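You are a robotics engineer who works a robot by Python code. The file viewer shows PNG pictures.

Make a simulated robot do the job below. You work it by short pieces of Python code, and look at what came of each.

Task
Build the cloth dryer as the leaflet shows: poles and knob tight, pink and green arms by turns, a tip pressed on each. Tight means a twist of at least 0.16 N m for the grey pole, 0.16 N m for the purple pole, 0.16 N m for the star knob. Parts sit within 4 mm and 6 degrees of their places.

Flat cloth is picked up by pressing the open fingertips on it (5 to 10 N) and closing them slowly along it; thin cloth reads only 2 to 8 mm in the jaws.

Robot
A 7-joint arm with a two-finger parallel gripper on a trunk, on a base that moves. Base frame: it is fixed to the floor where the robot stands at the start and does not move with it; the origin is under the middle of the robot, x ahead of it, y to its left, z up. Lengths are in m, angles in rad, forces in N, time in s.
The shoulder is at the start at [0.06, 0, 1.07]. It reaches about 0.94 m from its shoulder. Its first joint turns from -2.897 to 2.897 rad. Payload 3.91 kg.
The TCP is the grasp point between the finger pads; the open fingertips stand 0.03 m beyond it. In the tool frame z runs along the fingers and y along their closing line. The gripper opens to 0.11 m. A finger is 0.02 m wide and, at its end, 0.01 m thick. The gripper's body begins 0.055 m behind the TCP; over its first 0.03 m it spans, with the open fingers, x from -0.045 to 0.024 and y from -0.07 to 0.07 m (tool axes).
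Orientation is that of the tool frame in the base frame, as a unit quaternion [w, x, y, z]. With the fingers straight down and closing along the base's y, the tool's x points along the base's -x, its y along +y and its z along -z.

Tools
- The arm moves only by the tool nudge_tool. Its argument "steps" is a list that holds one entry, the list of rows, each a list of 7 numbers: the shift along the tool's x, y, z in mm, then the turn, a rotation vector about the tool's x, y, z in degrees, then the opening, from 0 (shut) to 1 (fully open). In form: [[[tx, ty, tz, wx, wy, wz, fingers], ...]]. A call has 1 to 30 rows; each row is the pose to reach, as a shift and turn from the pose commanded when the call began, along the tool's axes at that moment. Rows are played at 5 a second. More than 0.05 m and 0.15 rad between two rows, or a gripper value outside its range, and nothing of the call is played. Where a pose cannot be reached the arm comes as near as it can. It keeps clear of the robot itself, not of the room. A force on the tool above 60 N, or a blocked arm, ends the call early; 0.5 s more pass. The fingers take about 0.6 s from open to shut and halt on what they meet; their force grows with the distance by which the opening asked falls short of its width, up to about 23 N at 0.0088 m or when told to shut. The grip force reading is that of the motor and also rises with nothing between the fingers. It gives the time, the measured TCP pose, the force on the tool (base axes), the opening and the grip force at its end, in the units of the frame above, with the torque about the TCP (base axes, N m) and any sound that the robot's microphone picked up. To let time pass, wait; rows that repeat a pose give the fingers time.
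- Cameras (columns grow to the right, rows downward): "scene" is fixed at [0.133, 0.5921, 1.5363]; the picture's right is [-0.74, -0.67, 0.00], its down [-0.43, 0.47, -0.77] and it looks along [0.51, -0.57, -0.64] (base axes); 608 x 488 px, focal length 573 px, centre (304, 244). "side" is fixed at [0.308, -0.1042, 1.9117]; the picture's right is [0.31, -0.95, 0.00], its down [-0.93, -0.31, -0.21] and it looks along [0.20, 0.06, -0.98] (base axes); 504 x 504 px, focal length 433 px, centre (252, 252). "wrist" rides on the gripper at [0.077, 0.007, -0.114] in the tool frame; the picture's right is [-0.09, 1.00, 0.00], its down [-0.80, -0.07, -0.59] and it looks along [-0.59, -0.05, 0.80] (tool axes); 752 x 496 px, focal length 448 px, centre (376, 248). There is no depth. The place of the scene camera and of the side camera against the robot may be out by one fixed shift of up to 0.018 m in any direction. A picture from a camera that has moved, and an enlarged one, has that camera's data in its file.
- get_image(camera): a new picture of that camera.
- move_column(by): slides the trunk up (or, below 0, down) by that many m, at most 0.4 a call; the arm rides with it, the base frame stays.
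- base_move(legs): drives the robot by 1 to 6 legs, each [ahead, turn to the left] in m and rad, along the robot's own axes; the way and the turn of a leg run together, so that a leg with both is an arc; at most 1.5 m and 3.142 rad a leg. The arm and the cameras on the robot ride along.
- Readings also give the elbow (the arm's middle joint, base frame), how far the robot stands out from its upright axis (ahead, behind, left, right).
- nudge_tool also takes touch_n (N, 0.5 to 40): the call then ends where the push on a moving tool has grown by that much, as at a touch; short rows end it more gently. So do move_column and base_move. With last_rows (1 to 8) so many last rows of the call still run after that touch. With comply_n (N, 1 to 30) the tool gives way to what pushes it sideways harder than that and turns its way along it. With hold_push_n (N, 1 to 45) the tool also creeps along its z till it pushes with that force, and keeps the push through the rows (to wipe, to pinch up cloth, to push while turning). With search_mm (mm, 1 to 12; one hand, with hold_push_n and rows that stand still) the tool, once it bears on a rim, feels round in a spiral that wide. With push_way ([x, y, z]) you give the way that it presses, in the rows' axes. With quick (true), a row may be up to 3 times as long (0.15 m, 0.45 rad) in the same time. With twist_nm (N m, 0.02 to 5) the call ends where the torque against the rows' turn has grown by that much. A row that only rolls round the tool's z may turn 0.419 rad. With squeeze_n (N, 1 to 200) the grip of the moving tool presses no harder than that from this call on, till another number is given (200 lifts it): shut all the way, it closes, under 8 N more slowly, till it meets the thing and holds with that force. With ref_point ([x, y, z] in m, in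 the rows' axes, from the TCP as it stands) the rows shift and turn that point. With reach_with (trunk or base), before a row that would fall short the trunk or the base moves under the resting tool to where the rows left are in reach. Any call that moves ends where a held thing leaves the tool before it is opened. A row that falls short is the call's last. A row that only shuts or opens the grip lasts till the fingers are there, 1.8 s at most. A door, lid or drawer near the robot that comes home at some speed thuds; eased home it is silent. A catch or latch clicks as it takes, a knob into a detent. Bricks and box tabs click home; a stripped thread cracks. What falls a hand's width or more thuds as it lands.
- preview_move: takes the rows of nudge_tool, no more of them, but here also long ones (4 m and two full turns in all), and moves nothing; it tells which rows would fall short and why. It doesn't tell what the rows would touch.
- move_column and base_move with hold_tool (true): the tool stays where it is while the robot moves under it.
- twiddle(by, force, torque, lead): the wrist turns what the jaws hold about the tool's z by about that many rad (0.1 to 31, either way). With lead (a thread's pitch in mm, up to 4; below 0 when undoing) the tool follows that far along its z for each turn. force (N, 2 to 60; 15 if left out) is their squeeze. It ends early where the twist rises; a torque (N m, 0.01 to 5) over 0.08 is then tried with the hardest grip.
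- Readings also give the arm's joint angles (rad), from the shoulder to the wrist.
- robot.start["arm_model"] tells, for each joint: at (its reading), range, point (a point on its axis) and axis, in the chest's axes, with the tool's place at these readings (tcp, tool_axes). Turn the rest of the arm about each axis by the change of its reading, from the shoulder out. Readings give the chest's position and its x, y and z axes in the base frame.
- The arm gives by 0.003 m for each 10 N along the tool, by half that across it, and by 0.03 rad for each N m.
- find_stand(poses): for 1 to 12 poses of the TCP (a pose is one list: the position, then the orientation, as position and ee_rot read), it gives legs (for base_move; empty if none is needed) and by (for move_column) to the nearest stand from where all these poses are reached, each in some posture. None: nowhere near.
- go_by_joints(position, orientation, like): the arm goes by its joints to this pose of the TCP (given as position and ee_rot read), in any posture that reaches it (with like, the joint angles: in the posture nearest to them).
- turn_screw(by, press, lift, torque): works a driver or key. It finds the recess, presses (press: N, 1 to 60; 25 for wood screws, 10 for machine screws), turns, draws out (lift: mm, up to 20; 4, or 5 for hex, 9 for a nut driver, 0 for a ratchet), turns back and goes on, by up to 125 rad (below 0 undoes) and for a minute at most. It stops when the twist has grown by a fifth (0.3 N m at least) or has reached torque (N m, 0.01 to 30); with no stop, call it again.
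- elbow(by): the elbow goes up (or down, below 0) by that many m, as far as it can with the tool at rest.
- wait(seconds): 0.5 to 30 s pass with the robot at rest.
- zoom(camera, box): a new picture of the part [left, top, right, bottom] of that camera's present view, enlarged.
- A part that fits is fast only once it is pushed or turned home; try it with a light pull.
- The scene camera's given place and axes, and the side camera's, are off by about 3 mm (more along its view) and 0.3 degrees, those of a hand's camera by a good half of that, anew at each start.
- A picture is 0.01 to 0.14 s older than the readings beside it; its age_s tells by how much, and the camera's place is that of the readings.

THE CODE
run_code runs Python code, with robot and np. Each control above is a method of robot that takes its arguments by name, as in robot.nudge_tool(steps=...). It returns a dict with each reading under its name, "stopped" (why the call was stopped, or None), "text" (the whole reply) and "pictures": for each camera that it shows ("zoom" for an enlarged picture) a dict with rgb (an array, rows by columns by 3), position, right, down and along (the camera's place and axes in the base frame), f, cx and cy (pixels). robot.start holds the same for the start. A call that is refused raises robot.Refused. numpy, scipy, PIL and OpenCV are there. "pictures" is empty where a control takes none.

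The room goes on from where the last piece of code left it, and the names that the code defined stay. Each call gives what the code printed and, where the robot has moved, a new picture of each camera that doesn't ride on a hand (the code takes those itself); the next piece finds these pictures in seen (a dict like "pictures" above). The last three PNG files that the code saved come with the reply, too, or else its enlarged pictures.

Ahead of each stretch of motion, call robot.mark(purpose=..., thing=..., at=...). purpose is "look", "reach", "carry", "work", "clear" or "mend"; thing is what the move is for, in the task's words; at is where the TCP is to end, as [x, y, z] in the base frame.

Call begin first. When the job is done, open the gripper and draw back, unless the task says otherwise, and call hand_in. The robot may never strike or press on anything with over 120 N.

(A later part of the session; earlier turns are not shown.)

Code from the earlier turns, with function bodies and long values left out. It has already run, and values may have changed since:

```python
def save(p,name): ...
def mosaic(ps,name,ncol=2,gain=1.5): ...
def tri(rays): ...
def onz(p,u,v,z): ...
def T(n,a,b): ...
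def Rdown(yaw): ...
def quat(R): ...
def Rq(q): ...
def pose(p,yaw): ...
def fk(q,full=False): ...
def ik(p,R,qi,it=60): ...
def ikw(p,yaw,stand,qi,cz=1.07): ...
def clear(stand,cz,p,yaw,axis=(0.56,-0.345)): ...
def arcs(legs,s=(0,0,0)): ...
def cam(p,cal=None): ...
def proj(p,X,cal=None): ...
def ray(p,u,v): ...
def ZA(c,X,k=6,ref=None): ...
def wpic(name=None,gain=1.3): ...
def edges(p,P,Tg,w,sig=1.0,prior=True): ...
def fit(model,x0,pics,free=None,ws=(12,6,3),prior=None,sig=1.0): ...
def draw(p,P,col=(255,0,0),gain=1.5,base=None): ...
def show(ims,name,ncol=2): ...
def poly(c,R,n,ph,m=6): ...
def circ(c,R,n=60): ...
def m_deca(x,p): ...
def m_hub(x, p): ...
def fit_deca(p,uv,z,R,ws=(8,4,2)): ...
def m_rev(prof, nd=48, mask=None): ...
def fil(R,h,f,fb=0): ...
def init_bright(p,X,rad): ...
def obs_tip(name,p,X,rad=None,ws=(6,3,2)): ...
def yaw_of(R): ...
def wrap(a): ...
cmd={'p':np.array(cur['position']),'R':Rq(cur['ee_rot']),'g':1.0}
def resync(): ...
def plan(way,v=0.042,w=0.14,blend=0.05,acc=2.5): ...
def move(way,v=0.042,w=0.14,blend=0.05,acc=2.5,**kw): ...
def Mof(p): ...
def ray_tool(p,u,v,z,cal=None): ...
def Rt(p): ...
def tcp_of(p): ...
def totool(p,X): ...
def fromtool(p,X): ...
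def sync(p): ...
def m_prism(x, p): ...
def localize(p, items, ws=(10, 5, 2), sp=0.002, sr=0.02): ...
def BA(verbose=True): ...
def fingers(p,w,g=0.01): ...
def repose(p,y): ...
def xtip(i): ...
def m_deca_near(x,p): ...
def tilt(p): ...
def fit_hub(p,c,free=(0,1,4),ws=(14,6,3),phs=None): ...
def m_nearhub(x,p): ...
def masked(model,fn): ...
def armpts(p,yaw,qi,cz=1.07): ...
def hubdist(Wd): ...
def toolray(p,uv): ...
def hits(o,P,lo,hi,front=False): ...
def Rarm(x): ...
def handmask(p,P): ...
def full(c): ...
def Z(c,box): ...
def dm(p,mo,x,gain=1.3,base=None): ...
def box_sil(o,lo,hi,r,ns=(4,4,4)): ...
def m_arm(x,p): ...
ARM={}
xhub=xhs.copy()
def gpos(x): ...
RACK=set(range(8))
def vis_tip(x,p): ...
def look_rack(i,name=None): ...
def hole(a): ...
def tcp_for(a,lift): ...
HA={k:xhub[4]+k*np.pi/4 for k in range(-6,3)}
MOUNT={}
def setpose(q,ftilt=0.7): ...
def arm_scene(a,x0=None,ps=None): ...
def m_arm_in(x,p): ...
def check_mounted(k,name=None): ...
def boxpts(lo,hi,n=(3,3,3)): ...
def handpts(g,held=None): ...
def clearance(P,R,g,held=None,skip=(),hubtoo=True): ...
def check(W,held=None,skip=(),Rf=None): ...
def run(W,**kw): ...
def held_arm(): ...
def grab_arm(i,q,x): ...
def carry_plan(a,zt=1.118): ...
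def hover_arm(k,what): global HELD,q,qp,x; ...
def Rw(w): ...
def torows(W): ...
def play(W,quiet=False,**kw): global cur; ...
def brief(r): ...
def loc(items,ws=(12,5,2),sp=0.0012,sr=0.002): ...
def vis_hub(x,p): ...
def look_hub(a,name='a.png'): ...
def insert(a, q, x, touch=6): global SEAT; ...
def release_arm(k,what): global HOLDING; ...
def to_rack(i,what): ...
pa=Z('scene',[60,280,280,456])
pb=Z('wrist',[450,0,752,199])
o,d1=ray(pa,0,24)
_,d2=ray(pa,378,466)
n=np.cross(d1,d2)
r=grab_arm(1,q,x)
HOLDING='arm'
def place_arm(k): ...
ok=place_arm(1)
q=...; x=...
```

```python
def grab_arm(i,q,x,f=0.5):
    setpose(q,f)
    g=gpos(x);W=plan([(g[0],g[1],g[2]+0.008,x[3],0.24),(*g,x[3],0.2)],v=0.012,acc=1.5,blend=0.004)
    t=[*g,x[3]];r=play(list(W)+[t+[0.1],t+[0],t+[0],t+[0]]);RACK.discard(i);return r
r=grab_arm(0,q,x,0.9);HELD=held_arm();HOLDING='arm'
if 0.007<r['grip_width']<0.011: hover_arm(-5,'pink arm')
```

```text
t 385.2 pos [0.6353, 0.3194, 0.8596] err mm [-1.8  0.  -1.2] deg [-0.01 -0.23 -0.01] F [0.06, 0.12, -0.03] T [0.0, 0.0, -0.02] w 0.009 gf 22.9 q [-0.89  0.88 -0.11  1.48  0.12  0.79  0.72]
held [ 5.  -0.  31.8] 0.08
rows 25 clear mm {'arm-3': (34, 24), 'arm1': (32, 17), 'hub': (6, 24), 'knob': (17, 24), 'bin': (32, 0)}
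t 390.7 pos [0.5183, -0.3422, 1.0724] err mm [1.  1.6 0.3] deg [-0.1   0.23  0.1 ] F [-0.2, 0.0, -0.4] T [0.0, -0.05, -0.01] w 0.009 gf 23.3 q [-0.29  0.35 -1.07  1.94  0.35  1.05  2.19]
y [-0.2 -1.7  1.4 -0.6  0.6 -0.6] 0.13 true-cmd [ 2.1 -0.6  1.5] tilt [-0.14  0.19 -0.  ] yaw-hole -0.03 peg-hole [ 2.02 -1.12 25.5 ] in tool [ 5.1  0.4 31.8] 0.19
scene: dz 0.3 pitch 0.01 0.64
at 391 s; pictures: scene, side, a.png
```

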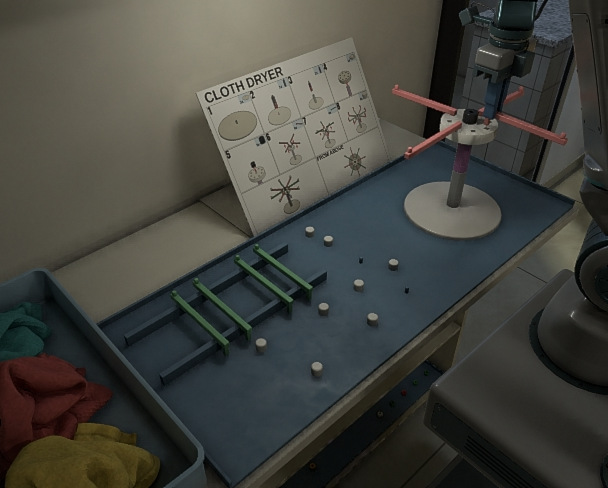

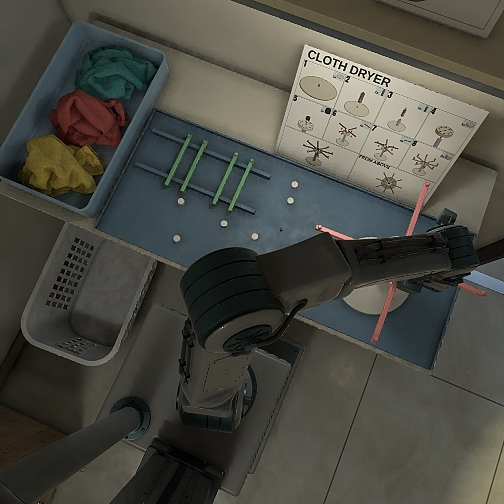

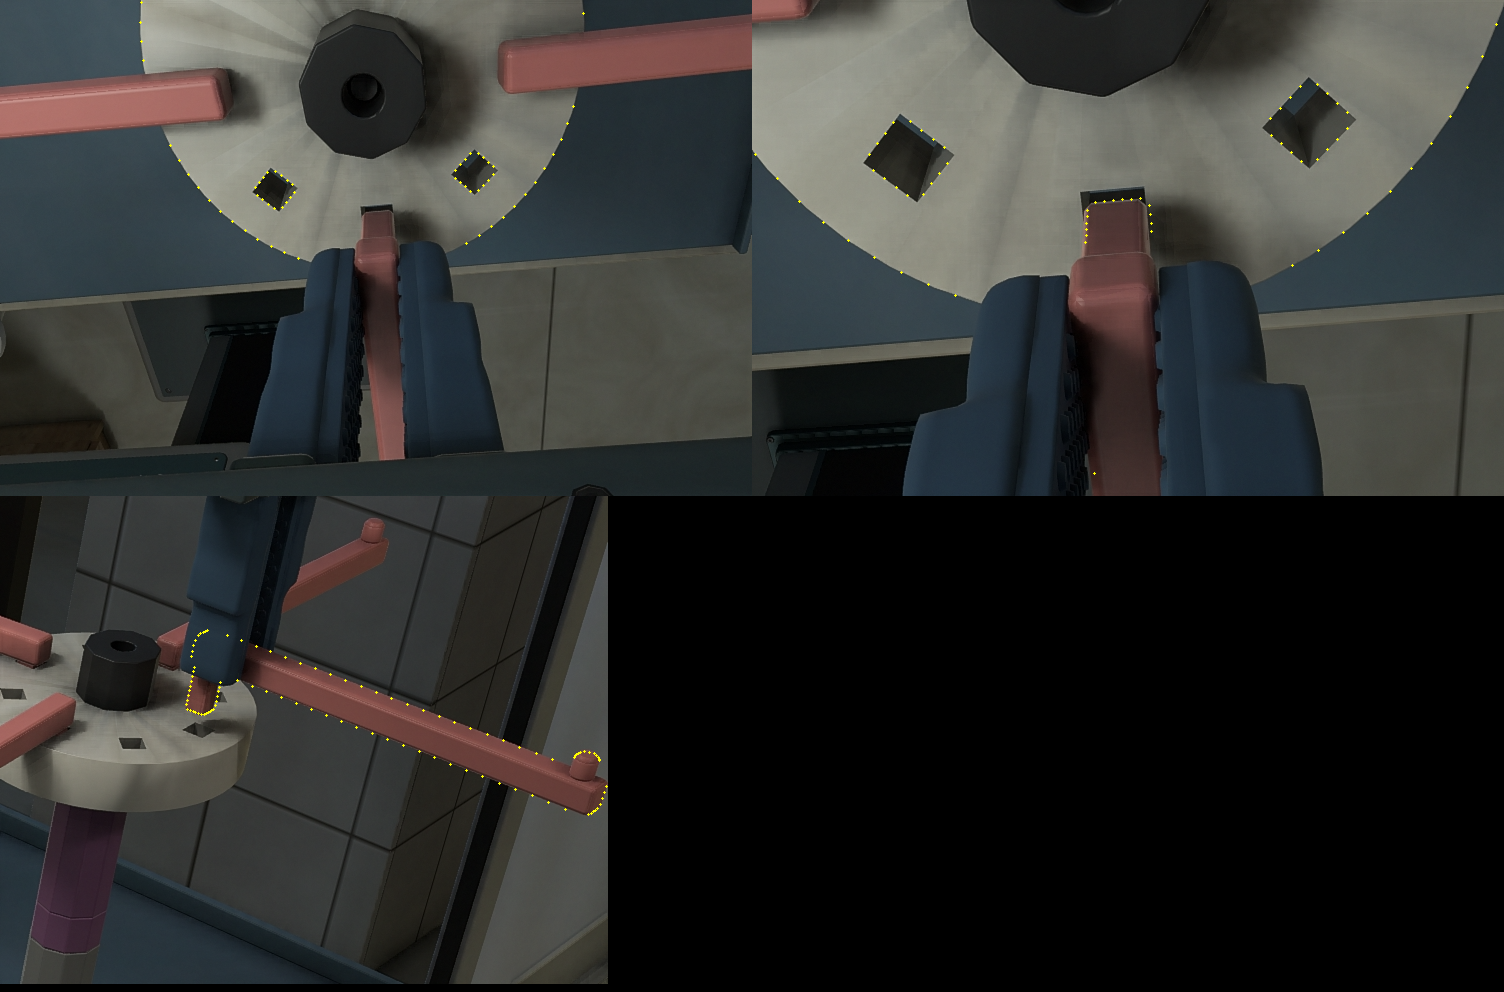

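```python
def fixy(q,x):
    h=totool(q,x[:3]);h[1]=0.0001;x=x.copy();x[:3]=fromtool(q,h);return x
x=fixy(q,x)
ok=place_arm(-5);print(ok)
if ok:
    release_arm(-5,'pink arm')
    if to_rack(2,'green arm'): q,x,m2=look_rack(2,'a.png')
```

```text
t 393.1 pos [0.5166, -0.3433, 1.0476] err mm [-0.7  0.3  1.5] deg [-0.1   0.35  0.1 ] F [-1.1, 0.8, 4.3] T [0.02, -0.01, 0.01] w 0.009 gf 23.2 q [-0.26  0.39 -1.03  1.98  0.4   0.99  2.15]
depth left mm -0.5
height 0.2 pitch -0.02 0.46
True
t 394.7 pos [0.5165, -0.3422, 1.081] err mm [-0.8  1.4 -2.1] deg [-0.1   0.23 -0.01] F [0.2, 0.4, -0.2] T [0.0, 0.01, -0.03] w 0.02 gf 0.1 q [-0.3   0.34 -1.08  1.93  0.33  1.07  2.21]
rows 25 clear mm {'arm-3': (40, 0), 'arm1': (33, 2), 'arm-5': (27, 0), 'hub': (38, 0), 'knob': (21, 1)}
t 400.2 pos [0.6276, 0.2296, 0.8835] err mm [-2.1 -0.  -2.5] deg [0.   0.11 0.22] F [1.0, 0.1, -0.2] T [0.03, 0.02, 0.01] w 0.0291 gf 0.1 q [-0.79  0.71 -0.13  1.74  0.13  0.7   0.58]
n 4 y [-0.7 -0.1  0.7  0.6  0.  -0.3] 0.47 true-cmd [-3.3  0.4 -2.1] tilt [0.1  0.06 0.  ] dyaw 0.19 arm resid [-0.5  0.1  0.  -0.4] 0.34
at 400 s; pictures: scene, side, c.png, a.png
```

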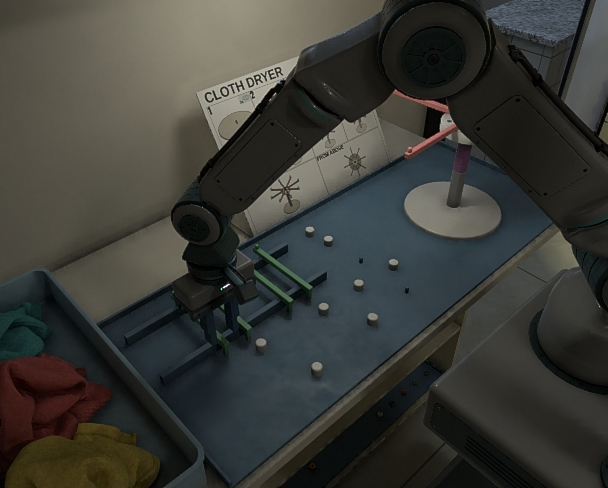

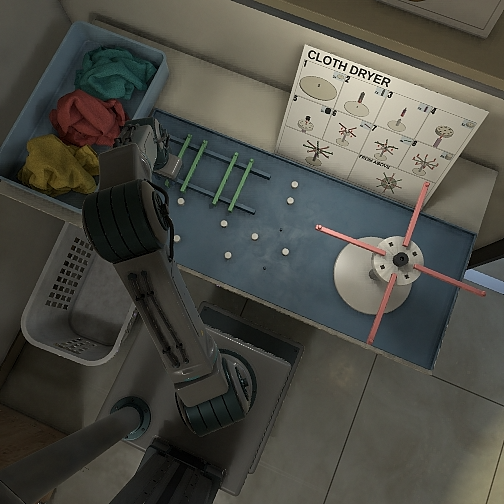

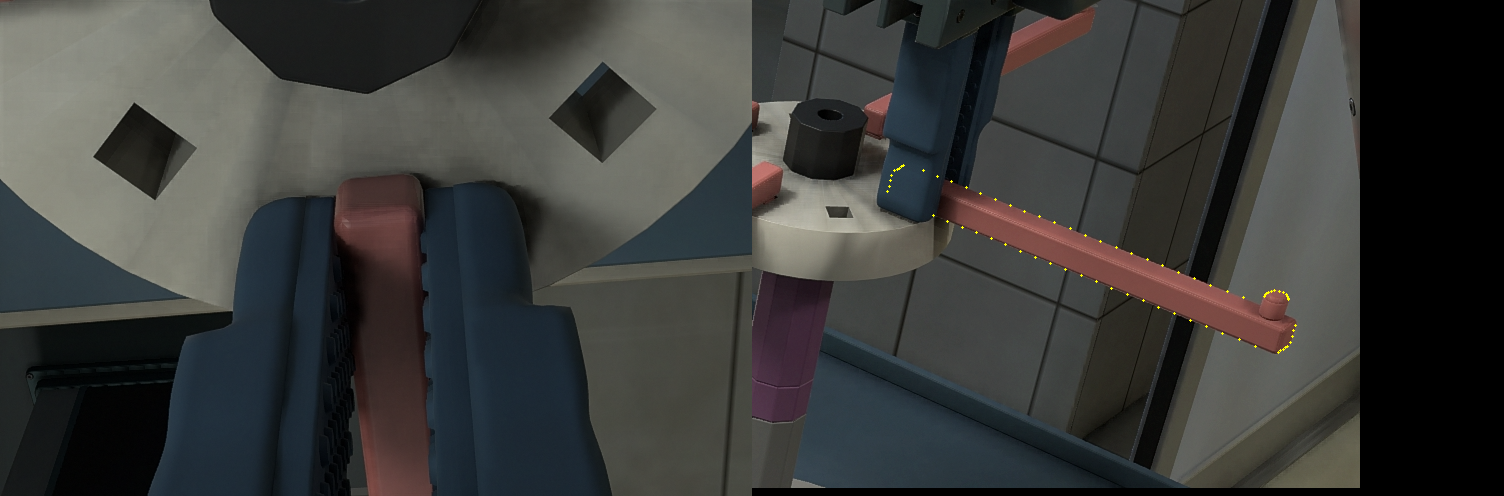

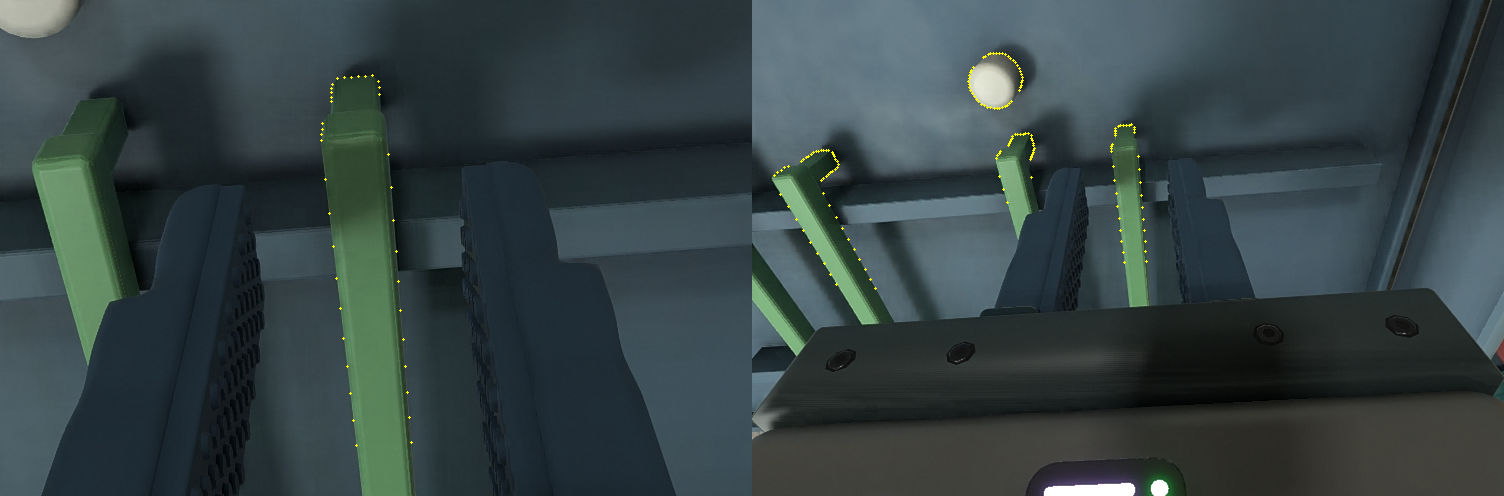

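```python
UG=0.0075
r=grab_arm(2,q,x,0.3);HELD=held_arm();HOLDING='arm'
if 0.007<r['grip_width']<0.011: hover_arm(2,'green arm')
```

```text
t 402.1 pos [0.6299, 0.2306, 0.8619] err mm [-0.8  1.   0.8] deg [-0.23 -0.1   0.24] F [-0.06, -0.25, -0.39] T [-0.03, -0.01, 0.01] w 0.009 gf 22.6 q [-0.79  0.76 -0.12  1.73  0.13  0.66  0.58]
held [ 7.9  0.1 31.8] 0.19
rows 20 clear mm {'arm1': (17, 19), 'arm-5': (17, 19), 'hub': (6, 19), 'knob': (20, 19)}
t 406.6 pos [0.5301, -0.3117, 1.073] err mm [-0.2  1.   0.9] deg [-0.04 -0.36  0.  ] F [-0.5, 0.2, 1.2] T [0.03, 0.01, -0.01] w 0.009 gf 22.2 q [ 0.2   0.18 -0.36  1.97  0.08  0.99 -2.97]
y [ 0.5 -0.3  0.1  0.4  0.8 -0.9] 0.18 true-cmd [ 1.5 -1.6  1.7] tilt [-0.11 -0.35 -0.  ] yaw-hole -0.1 peg-hole [ 1.76 -1.79 25.75] in tool [ 8.1  0.1 31.8] 0.34
scene: dz -1.2 pitch 0.23 0.33
at 407 s; pictures: scene, side, a.png
```

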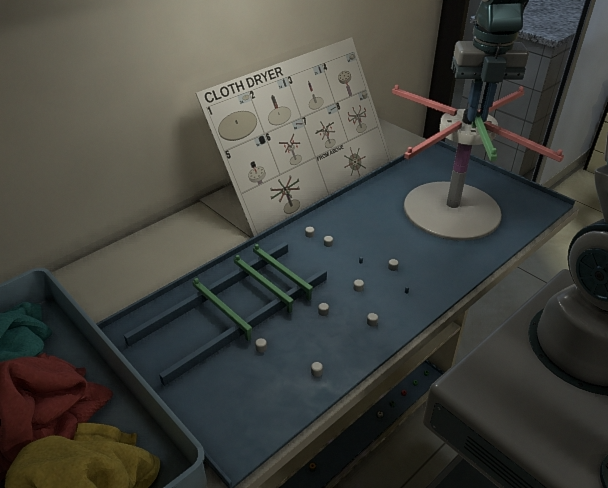

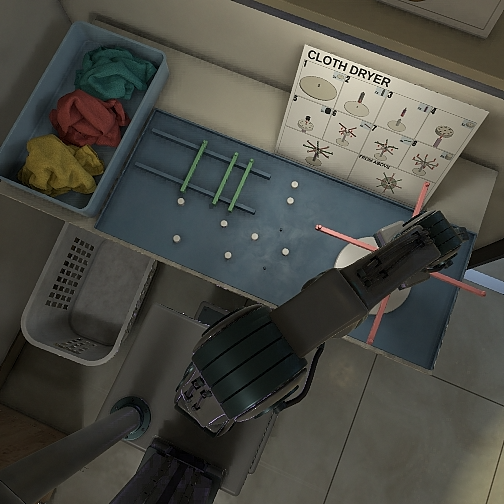

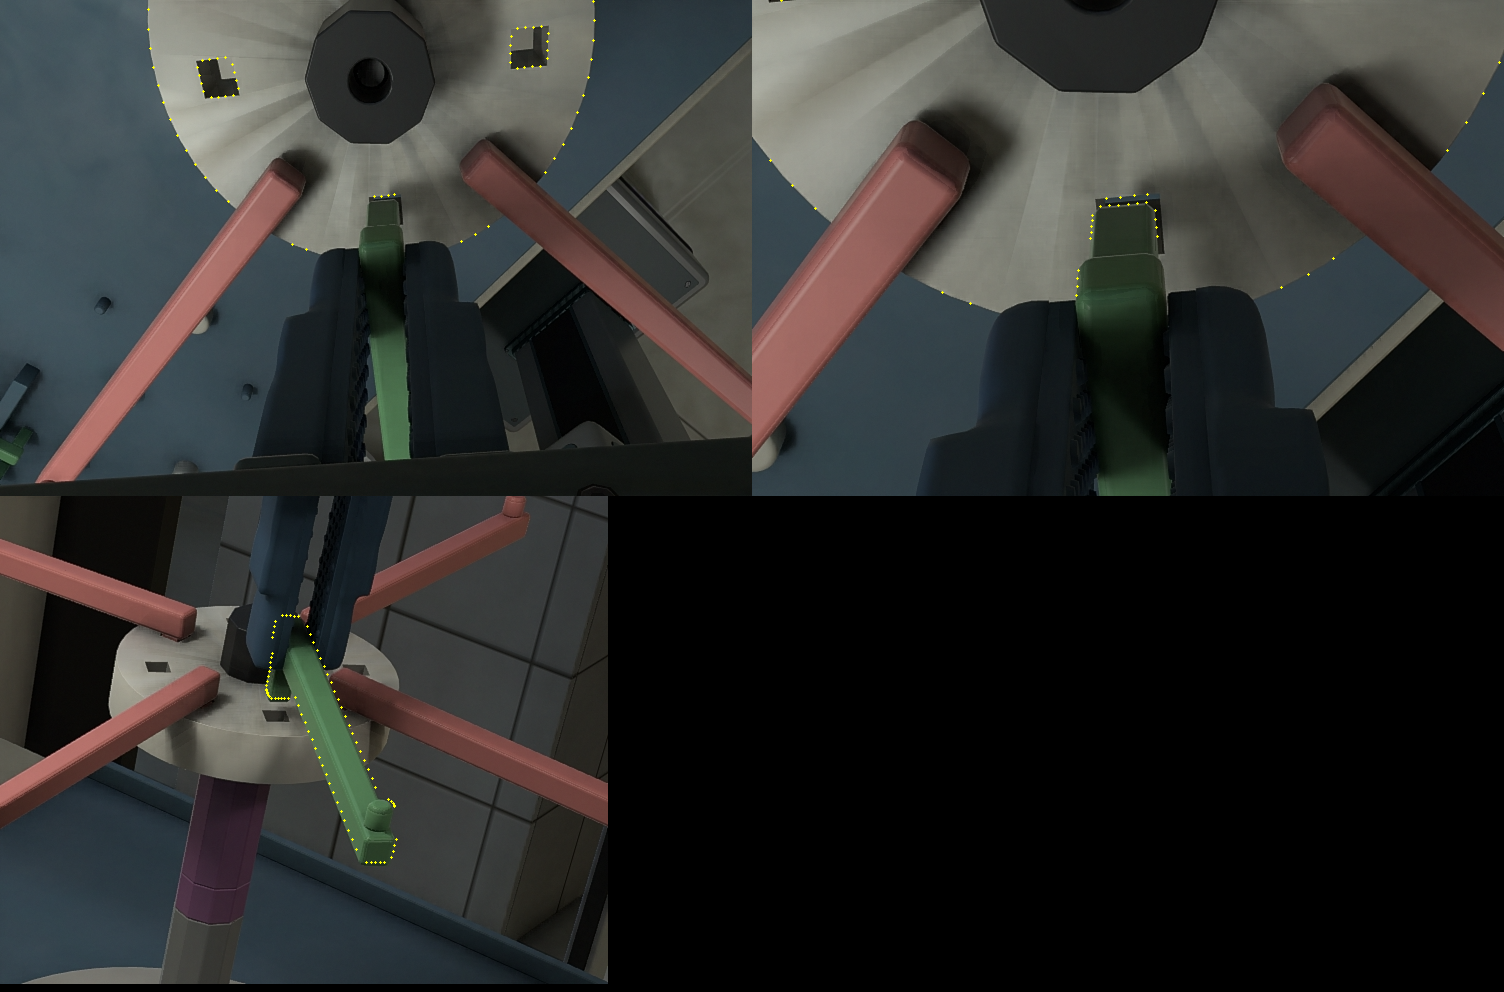

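```python
x=fixy(q,x)
ok=place_arm(2);print(ok)
if ok:
    release_arm(2,'green arm')
    if to_rack(3,'green arm'): q,x,m2=look_rack(3,'a.png')
```

```text
t 409.0 pos [0.5291, -0.3101, 1.0477] err mm [-0.9  2.4  1.6] deg [-0.04 -0.36  0.  ] F [-0.4, 0.2, 5.5] T [0.02, 0.06, -0.01] w 0.009 gf 22.7 q [ 0.21  0.22 -0.35  2.02  0.1   0.92 -2.98]
depth left mm -0.4
height -0.8 pitch 0.99 0.63
True
t 411.1 pos [0.529, -0.3111, 1.0828] err mm [-1.   1.4 -0.3] deg [-0.04 -0.36  0.  ] F [0.2, -1.1, 0.4] T [0.0, 0.03, -0.03] w 0.02 gf 0.2 q [ 0.21  0.17 -0.35  1.96  0.07  1.02 -2.96]
rows 19 clear mm {'arm1': (27, 0), 'arm-5': (30, 0), 'arm2': (27, 0), 'hub': (38, 0), 'knob': (32, 0)}
t 415.4 pos [0.6254, 0.1878, 0.8839] err mm [-1.9  3.2 -2.1] deg [-0.12 -0.11  0.32] F [-0.2, -0.1, -0.7] T [0.02, 0.0, -0.01] w 0.029 gf 0.1 q [-0.78  0.67 -0.2   1.83  0.19  0.65  0.46]
n 4 y [-0.5  0.4  0.3  1.2  0.3 -0.6] 0.44 true-cmd [-2.5  3.4 -1.3] tilt [-0.09 -0.09  0.  ] dyaw 0.28 arm resid [-0.5  0.1  0.  -0.4] 0.37
at 415 s; pictures: scene, side, c.png, a.png
```

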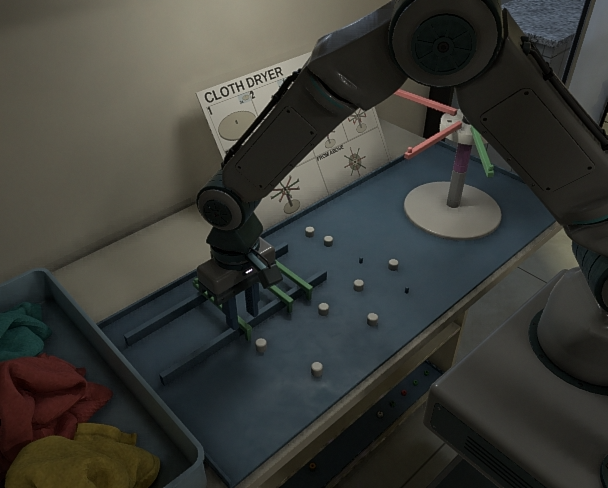

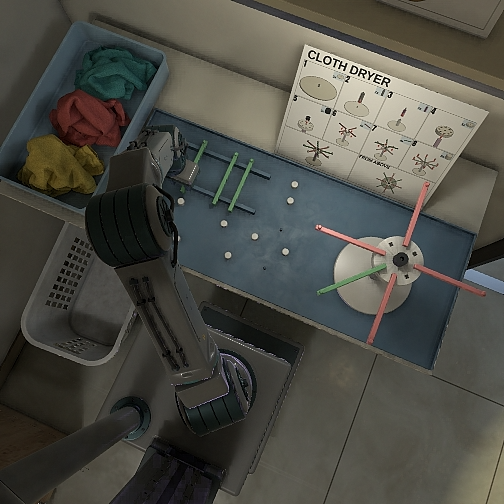

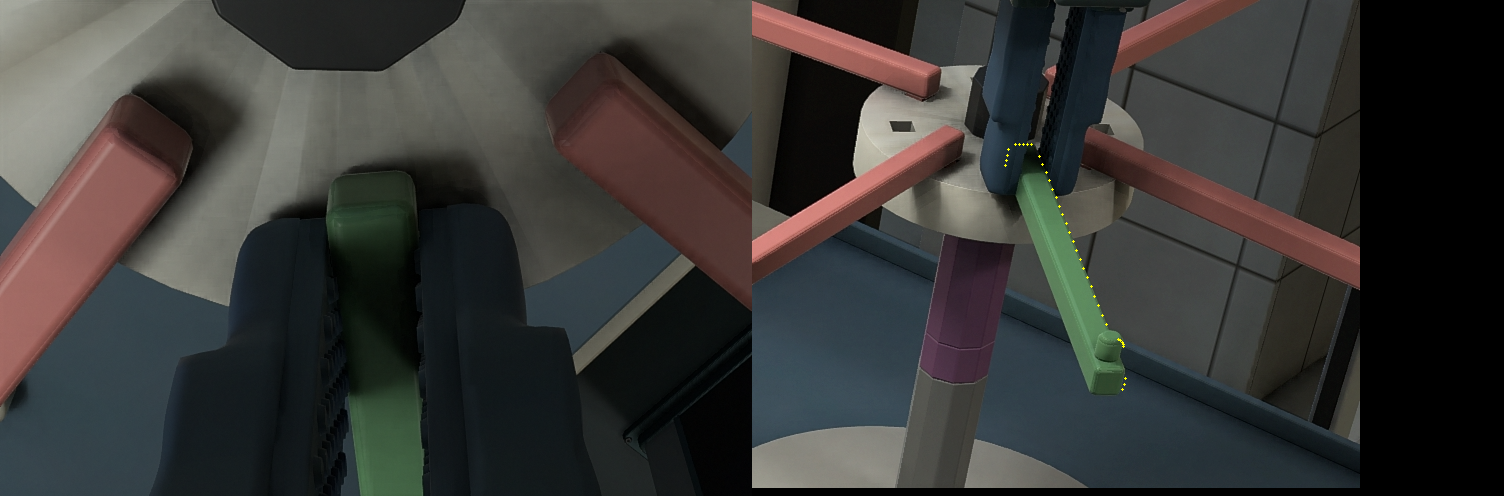

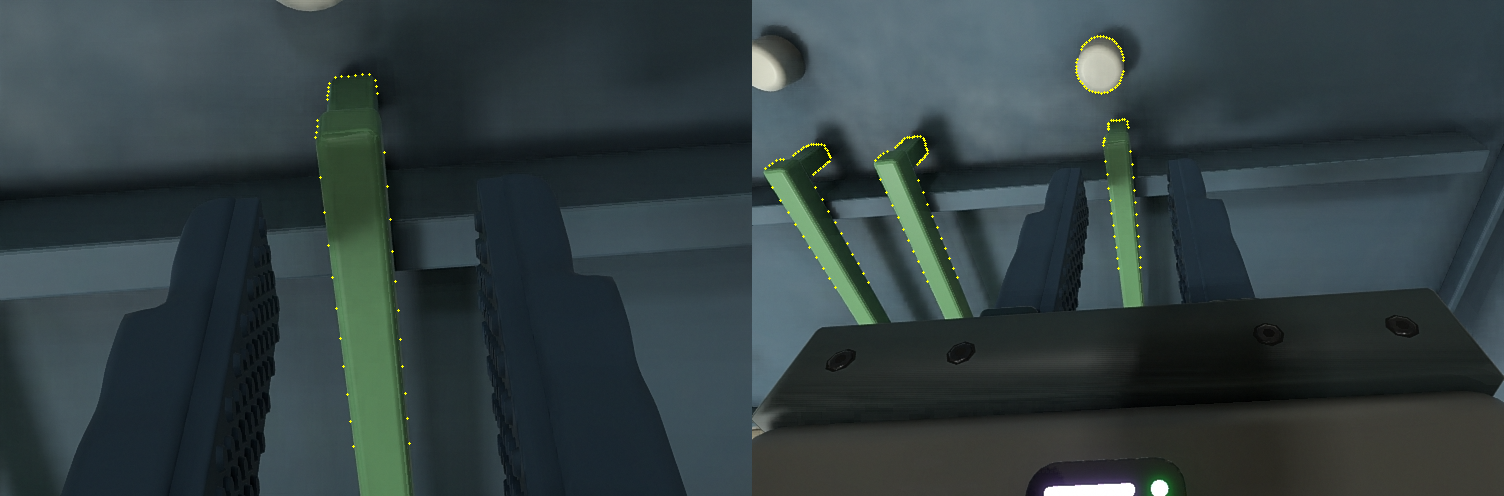

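```python
r=grab_arm(3,q,x,0.3);HELD=held_arm();HOLDING='arm'
if 0.007<r['grip_width']<0.011: hover_arm(-4,'green arm')
```

```text
t 417.5 pos [0.627, 0.1819, 0.8611] err mm [ 0.3 -2.8 -0. ] deg [-0.23  0.01  0.  ] F [0.07, -0.11, 0.41] T [0.02, 0.0, 0.02] w 0.0089 gf 23.2 q [-0.77  0.72 -0.18  1.83  0.2   0.61  0.44]
held [ 8.4 -0.  31.8] 0.17
rows 20 clear mm {'arm-3': (17, 19), 'arm1': (31, 12), 'arm-5': (17, 19), 'arm2': (37, 19), 'hub': (6, 19), 'knob': (19, 18)}
t 422.1 pos [0.5242, -0.3777, 1.0735] err mm [-0.3 -0.8  1.4] deg [ 0.04 -0.11 -0.32] F [0.6, -0.3, 0.4] T [0.03, 0.02, 0.02] w 0.0089 gf 22.6 q [-0.13  0.4  -0.97  1.85  0.38  1.08  1.35]
y [ 0.8 -1.5 -0.2 -0.3  0.2 -0.2] 0.11 true-cmd [ 1.5 -1.5  1.4] tilt [ 0.03 -0.14  0.  ] yaw-hole -0.28 peg-hole [ 1.67 -1.57 25.38] in tool [ 8.5  0.  31.8] 0.25
scene: dz -0.6 pitch 0.01 0.54
at 422 s; pictures: scene, side, a.png
```

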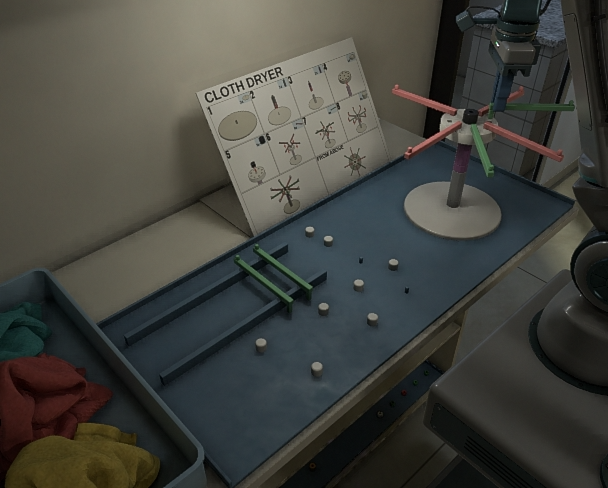

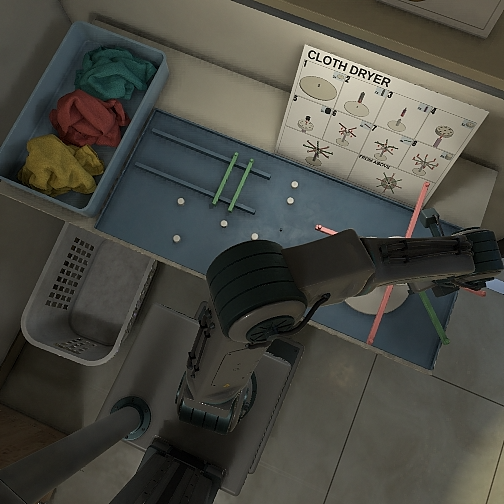

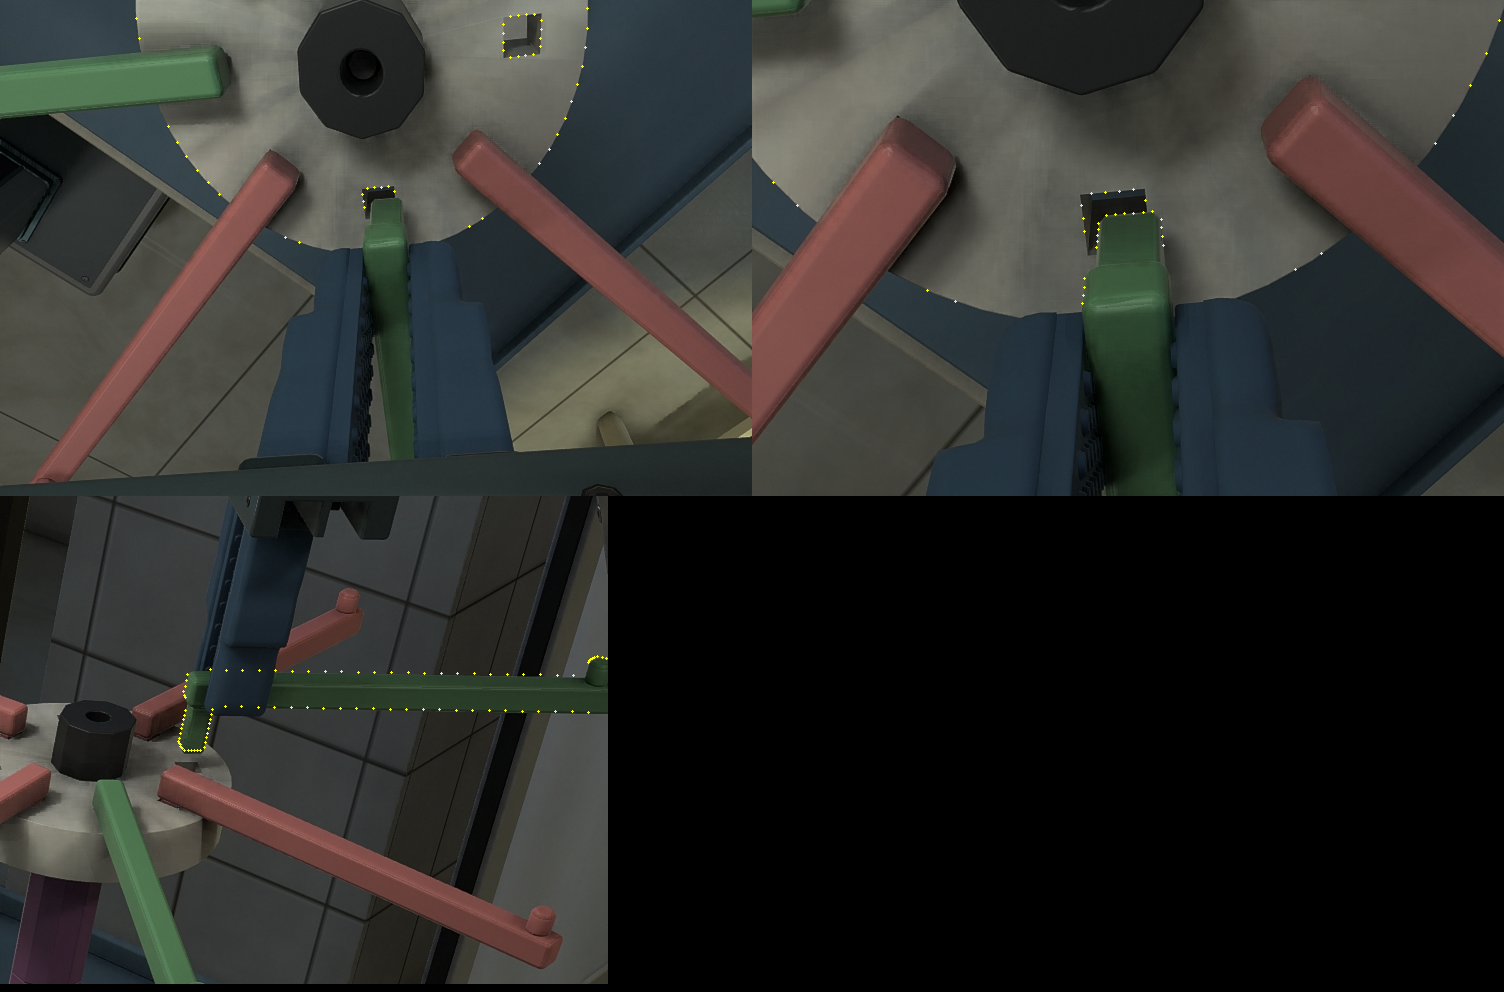

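```python
x=fixy(q,x)
ok=place_arm(-4);print(ok)
if ok:
    release_arm(-4,'green arm')
    if to_rack(5,'green arm'): q,x,m2=look_rack(5,'a.png')
```

```text
t 425.1 pos [0.5242, -0.377, 1.0481] err mm [-0.1 -0.2  2. ] deg [ 0.08 -0.22  0.15] F [0.7, 0.2, -0.9] T [-0.01, -0.05, 0.03] w 0.0089 gf 23.2 q [-0.1   0.43 -0.95  1.9   0.41  1.02  1.32]
   > stopped in row 11: the force on the tool changed by as much as was asked; the commanded pose now lies on the r
depth left mm 0.0
height -0.2 pitch 0.11 0.94
True
t 426.8 pos [0.5221, -0.3754, 1.0853] err mm [-2.2  1.4  0.2] deg [ 0.08 -0.22  0.3 ] F [0.0, 0.4, -0.6] T [-0.01, -0.01, -0.01] w 0.0202 gf 0.0 q [-0.14  0.38 -0.98  1.84  0.35  1.11  1.36]
rows 19 clear mm {'arm-3': (29, 0), 'arm1': (34, 2), 'arm-5': (29, 0), 'arm2': (31, 1), 'arm-4': (29, 0), 'hub': (40, 0), 'knob': (20, 1)}
t 431.0 pos [0.6171, 0.0949, 0.884] err mm [-2.4  0.1 -2. ] deg [-0.12 -0.11  0.15] F [-0.5, -0.8, 0.2] T [-0.03, 0.01, -0.02] w 0.0288 gf 0.0 q [-0.65  0.59 -0.22  2.    0.23  0.57  0.25]
n 4 y [-0.1 -0.2  1.1 -1.1  0.1 -1.5] 0.29 true-cmd [-2.5  0.6 -1.7] tilt [-0.19  0.    0.  ] dyaw 0.14 arm resid [-0.6  0.1  0.  -0.3] 0.11
at 431 s; pictures: scene, side, c.png, a.png
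```

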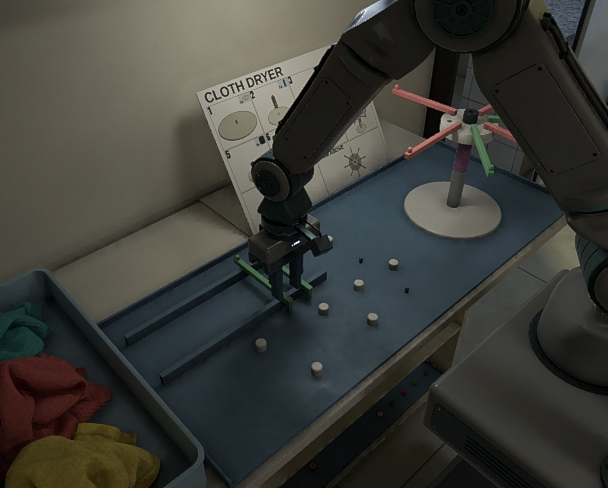

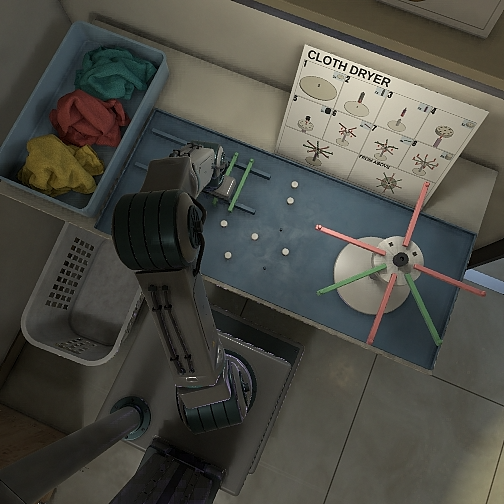

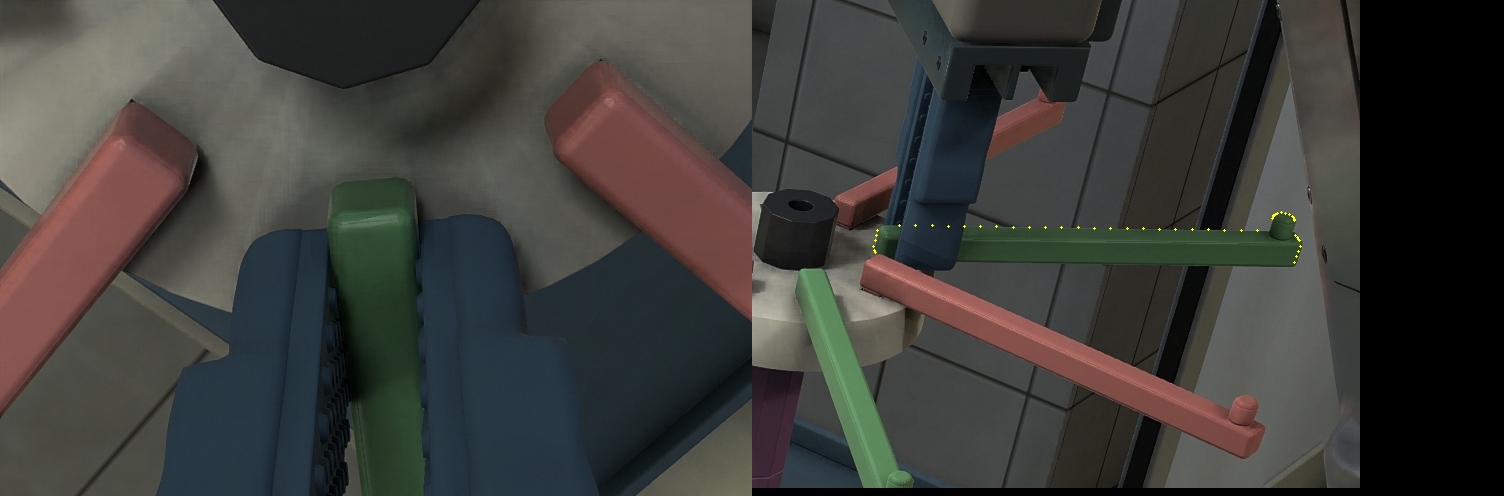

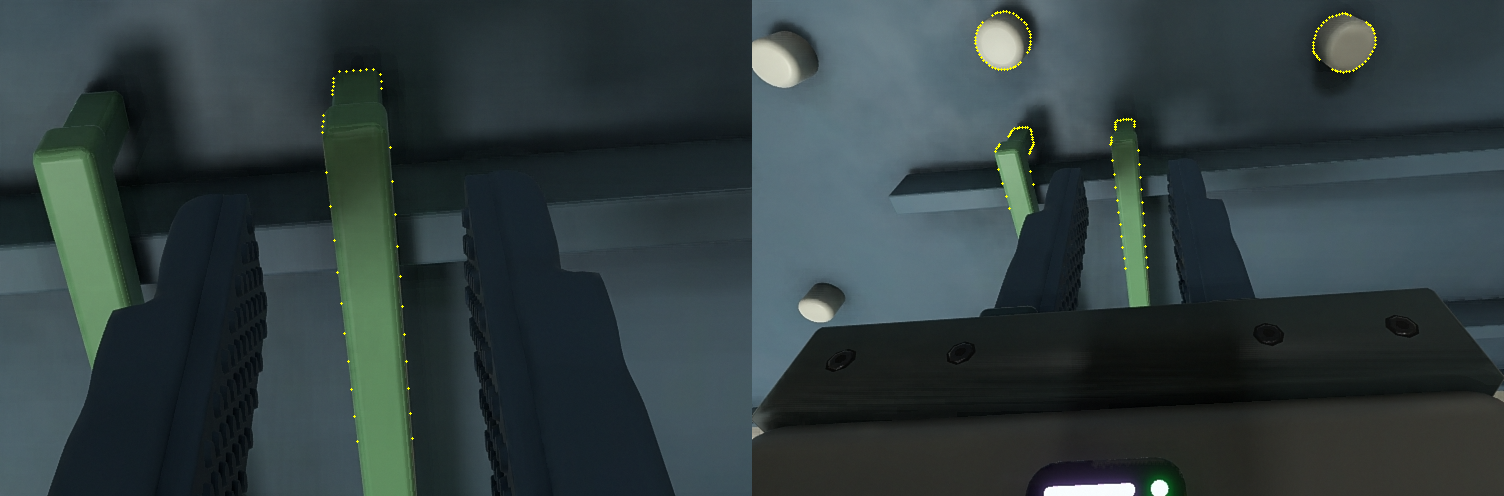

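```python
r=grab_arm(5,q,x,0.5);HELD=held_arm();HOLDING='arm'
if 0.007<r['grip_width']<0.011: hover_arm(-2,'green arm')
```

```text
t 433.2 pos [0.6183, 0.0941, 0.8618] err mm [-0.6 -0.7  0.7] deg [-0.23 -0.1   0.17] F [-0.35, -0.14, 0.1] T [-0.01, 0.0, -0.02] w 0.0091 gf 22.5 q [-0.63  0.64 -0.2   2.    0.24  0.52  0.24]
held [ 6.7  0.1 31.8] 0.09
rows 18 clear mm {'arm-1': (16, 17), 'arm-3': (16, 17), 'arm1': (32, 10), 'arm-4': (36, 17), 'hub': (6, 17), 'knob': (18, 16)}
t 437.2 pos [0.5867, -0.3811, 1.0738] err mm [-1.1 -0.1  1.7] deg [-0.15 -0.06  0.11] F [0.3, -0.3, 0.7] T [0.02, -0.01, 0.04] w 0.0091 gf 22.8 q [ 0.03  0.47 -0.72  1.68  0.34  1.12 -0.08]
y [-0.8 -0.2  1.  -0.   0.  -0.8] 0.19 true-cmd [-1.2 -0.1  1.8] tilt [-0.22 -0.    0.  ] yaw-hole 0.08 peg-hole [-1.26 -0.26 25.76] in tool [ 6.7  0.1 31.8] 0.34
scene: dz -1.3 pitch -0.07 0.5
at 437 s; pictures: scene, side, a.png
```

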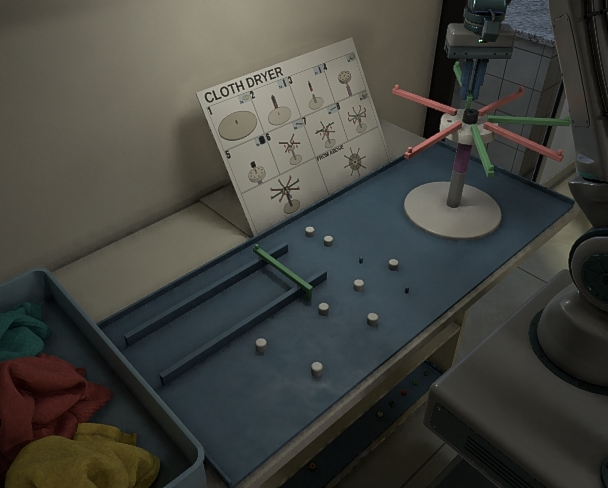

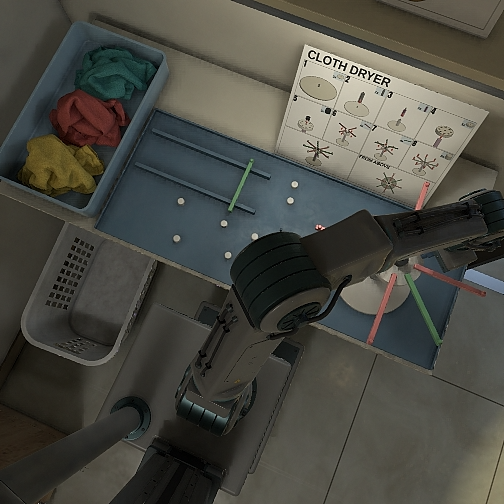

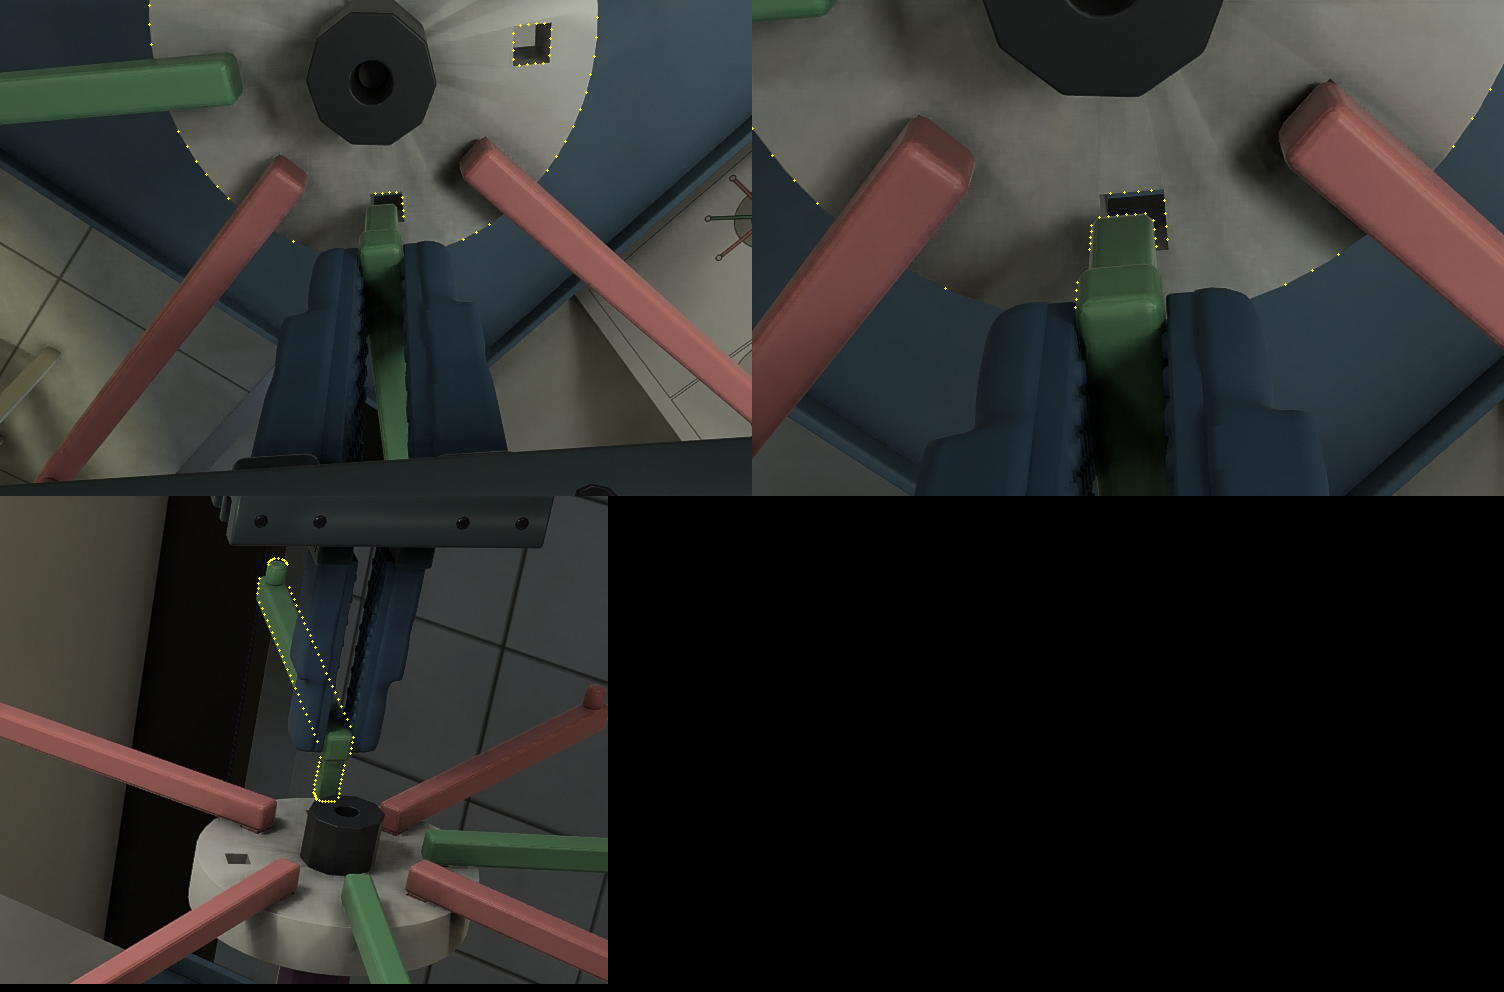

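```python
x=fixy(q,x)
ok=place_arm(-2);print(ok)
if ok:
    release_arm(-2,'green arm')
    if to_rack(6,'green arm'): q,x,m2=look_rack(6,'a.png')
```

```text
t 439.8 pos [0.5882, -0.3802, 1.0491] err mm [0.4 0.7 3. ] deg [0.   0.   0.11] F [-0.4, 0.5, 2.2] T [0.05, 0.05, 0.0] w 0.0091 gf 23.4 q [ 0.04  0.49 -0.7   1.71  0.36  1.07 -0.09]
   > stopped in row 11: the force on the tool changed by as much as was asked; the commanded pose now lies on the r
depth left mm 1.0
height -0.7 pitch -0.04 1.62
True
t 441.5 pos [0.5887, -0.3809, 1.0846] err mm [ 0.9 -0.  -1.5] deg [-0.1   0.05  0.11] F [0.0, 0.6, -0.4] T [-0.01, 0.04, 0.02] w 0.0201 gf 0.0 q [ 0.03  0.46 -0.72  1.65  0.32  1.16 -0.06]
rows 14 clear mm {'arm-1': (30, 0), 'arm-3': (30, 0), 'arm1': (36, 6), 'arm-2': (30, 0), 'knob': (22, 0)}
t 444.8 pos [0.6168, 0.0495, 0.8845] err mm [ 1.3 -0.4 -1.5] deg [-0.22  0.12  0.14] F [-1.1, -0.4, 0.6] T [-0.01, 0.0, -0.03] w 0.0291 gf 0.2 q [-0.6   0.57 -0.27  2.05  0.27  0.55  0.12]
n 4 y [-0.8 -0.7 -1.1 -1.2 -0.4 -2.2] 0.21 true-cmd [ 1.2  0.1 -1.1] tilt [-0.41 -0.02  0.  ] dyaw -0.02 arm resid [-0.4  0.1  0.  -1.6] 0.19
at 445 s; pictures: scene, side, c.png, a.png
```

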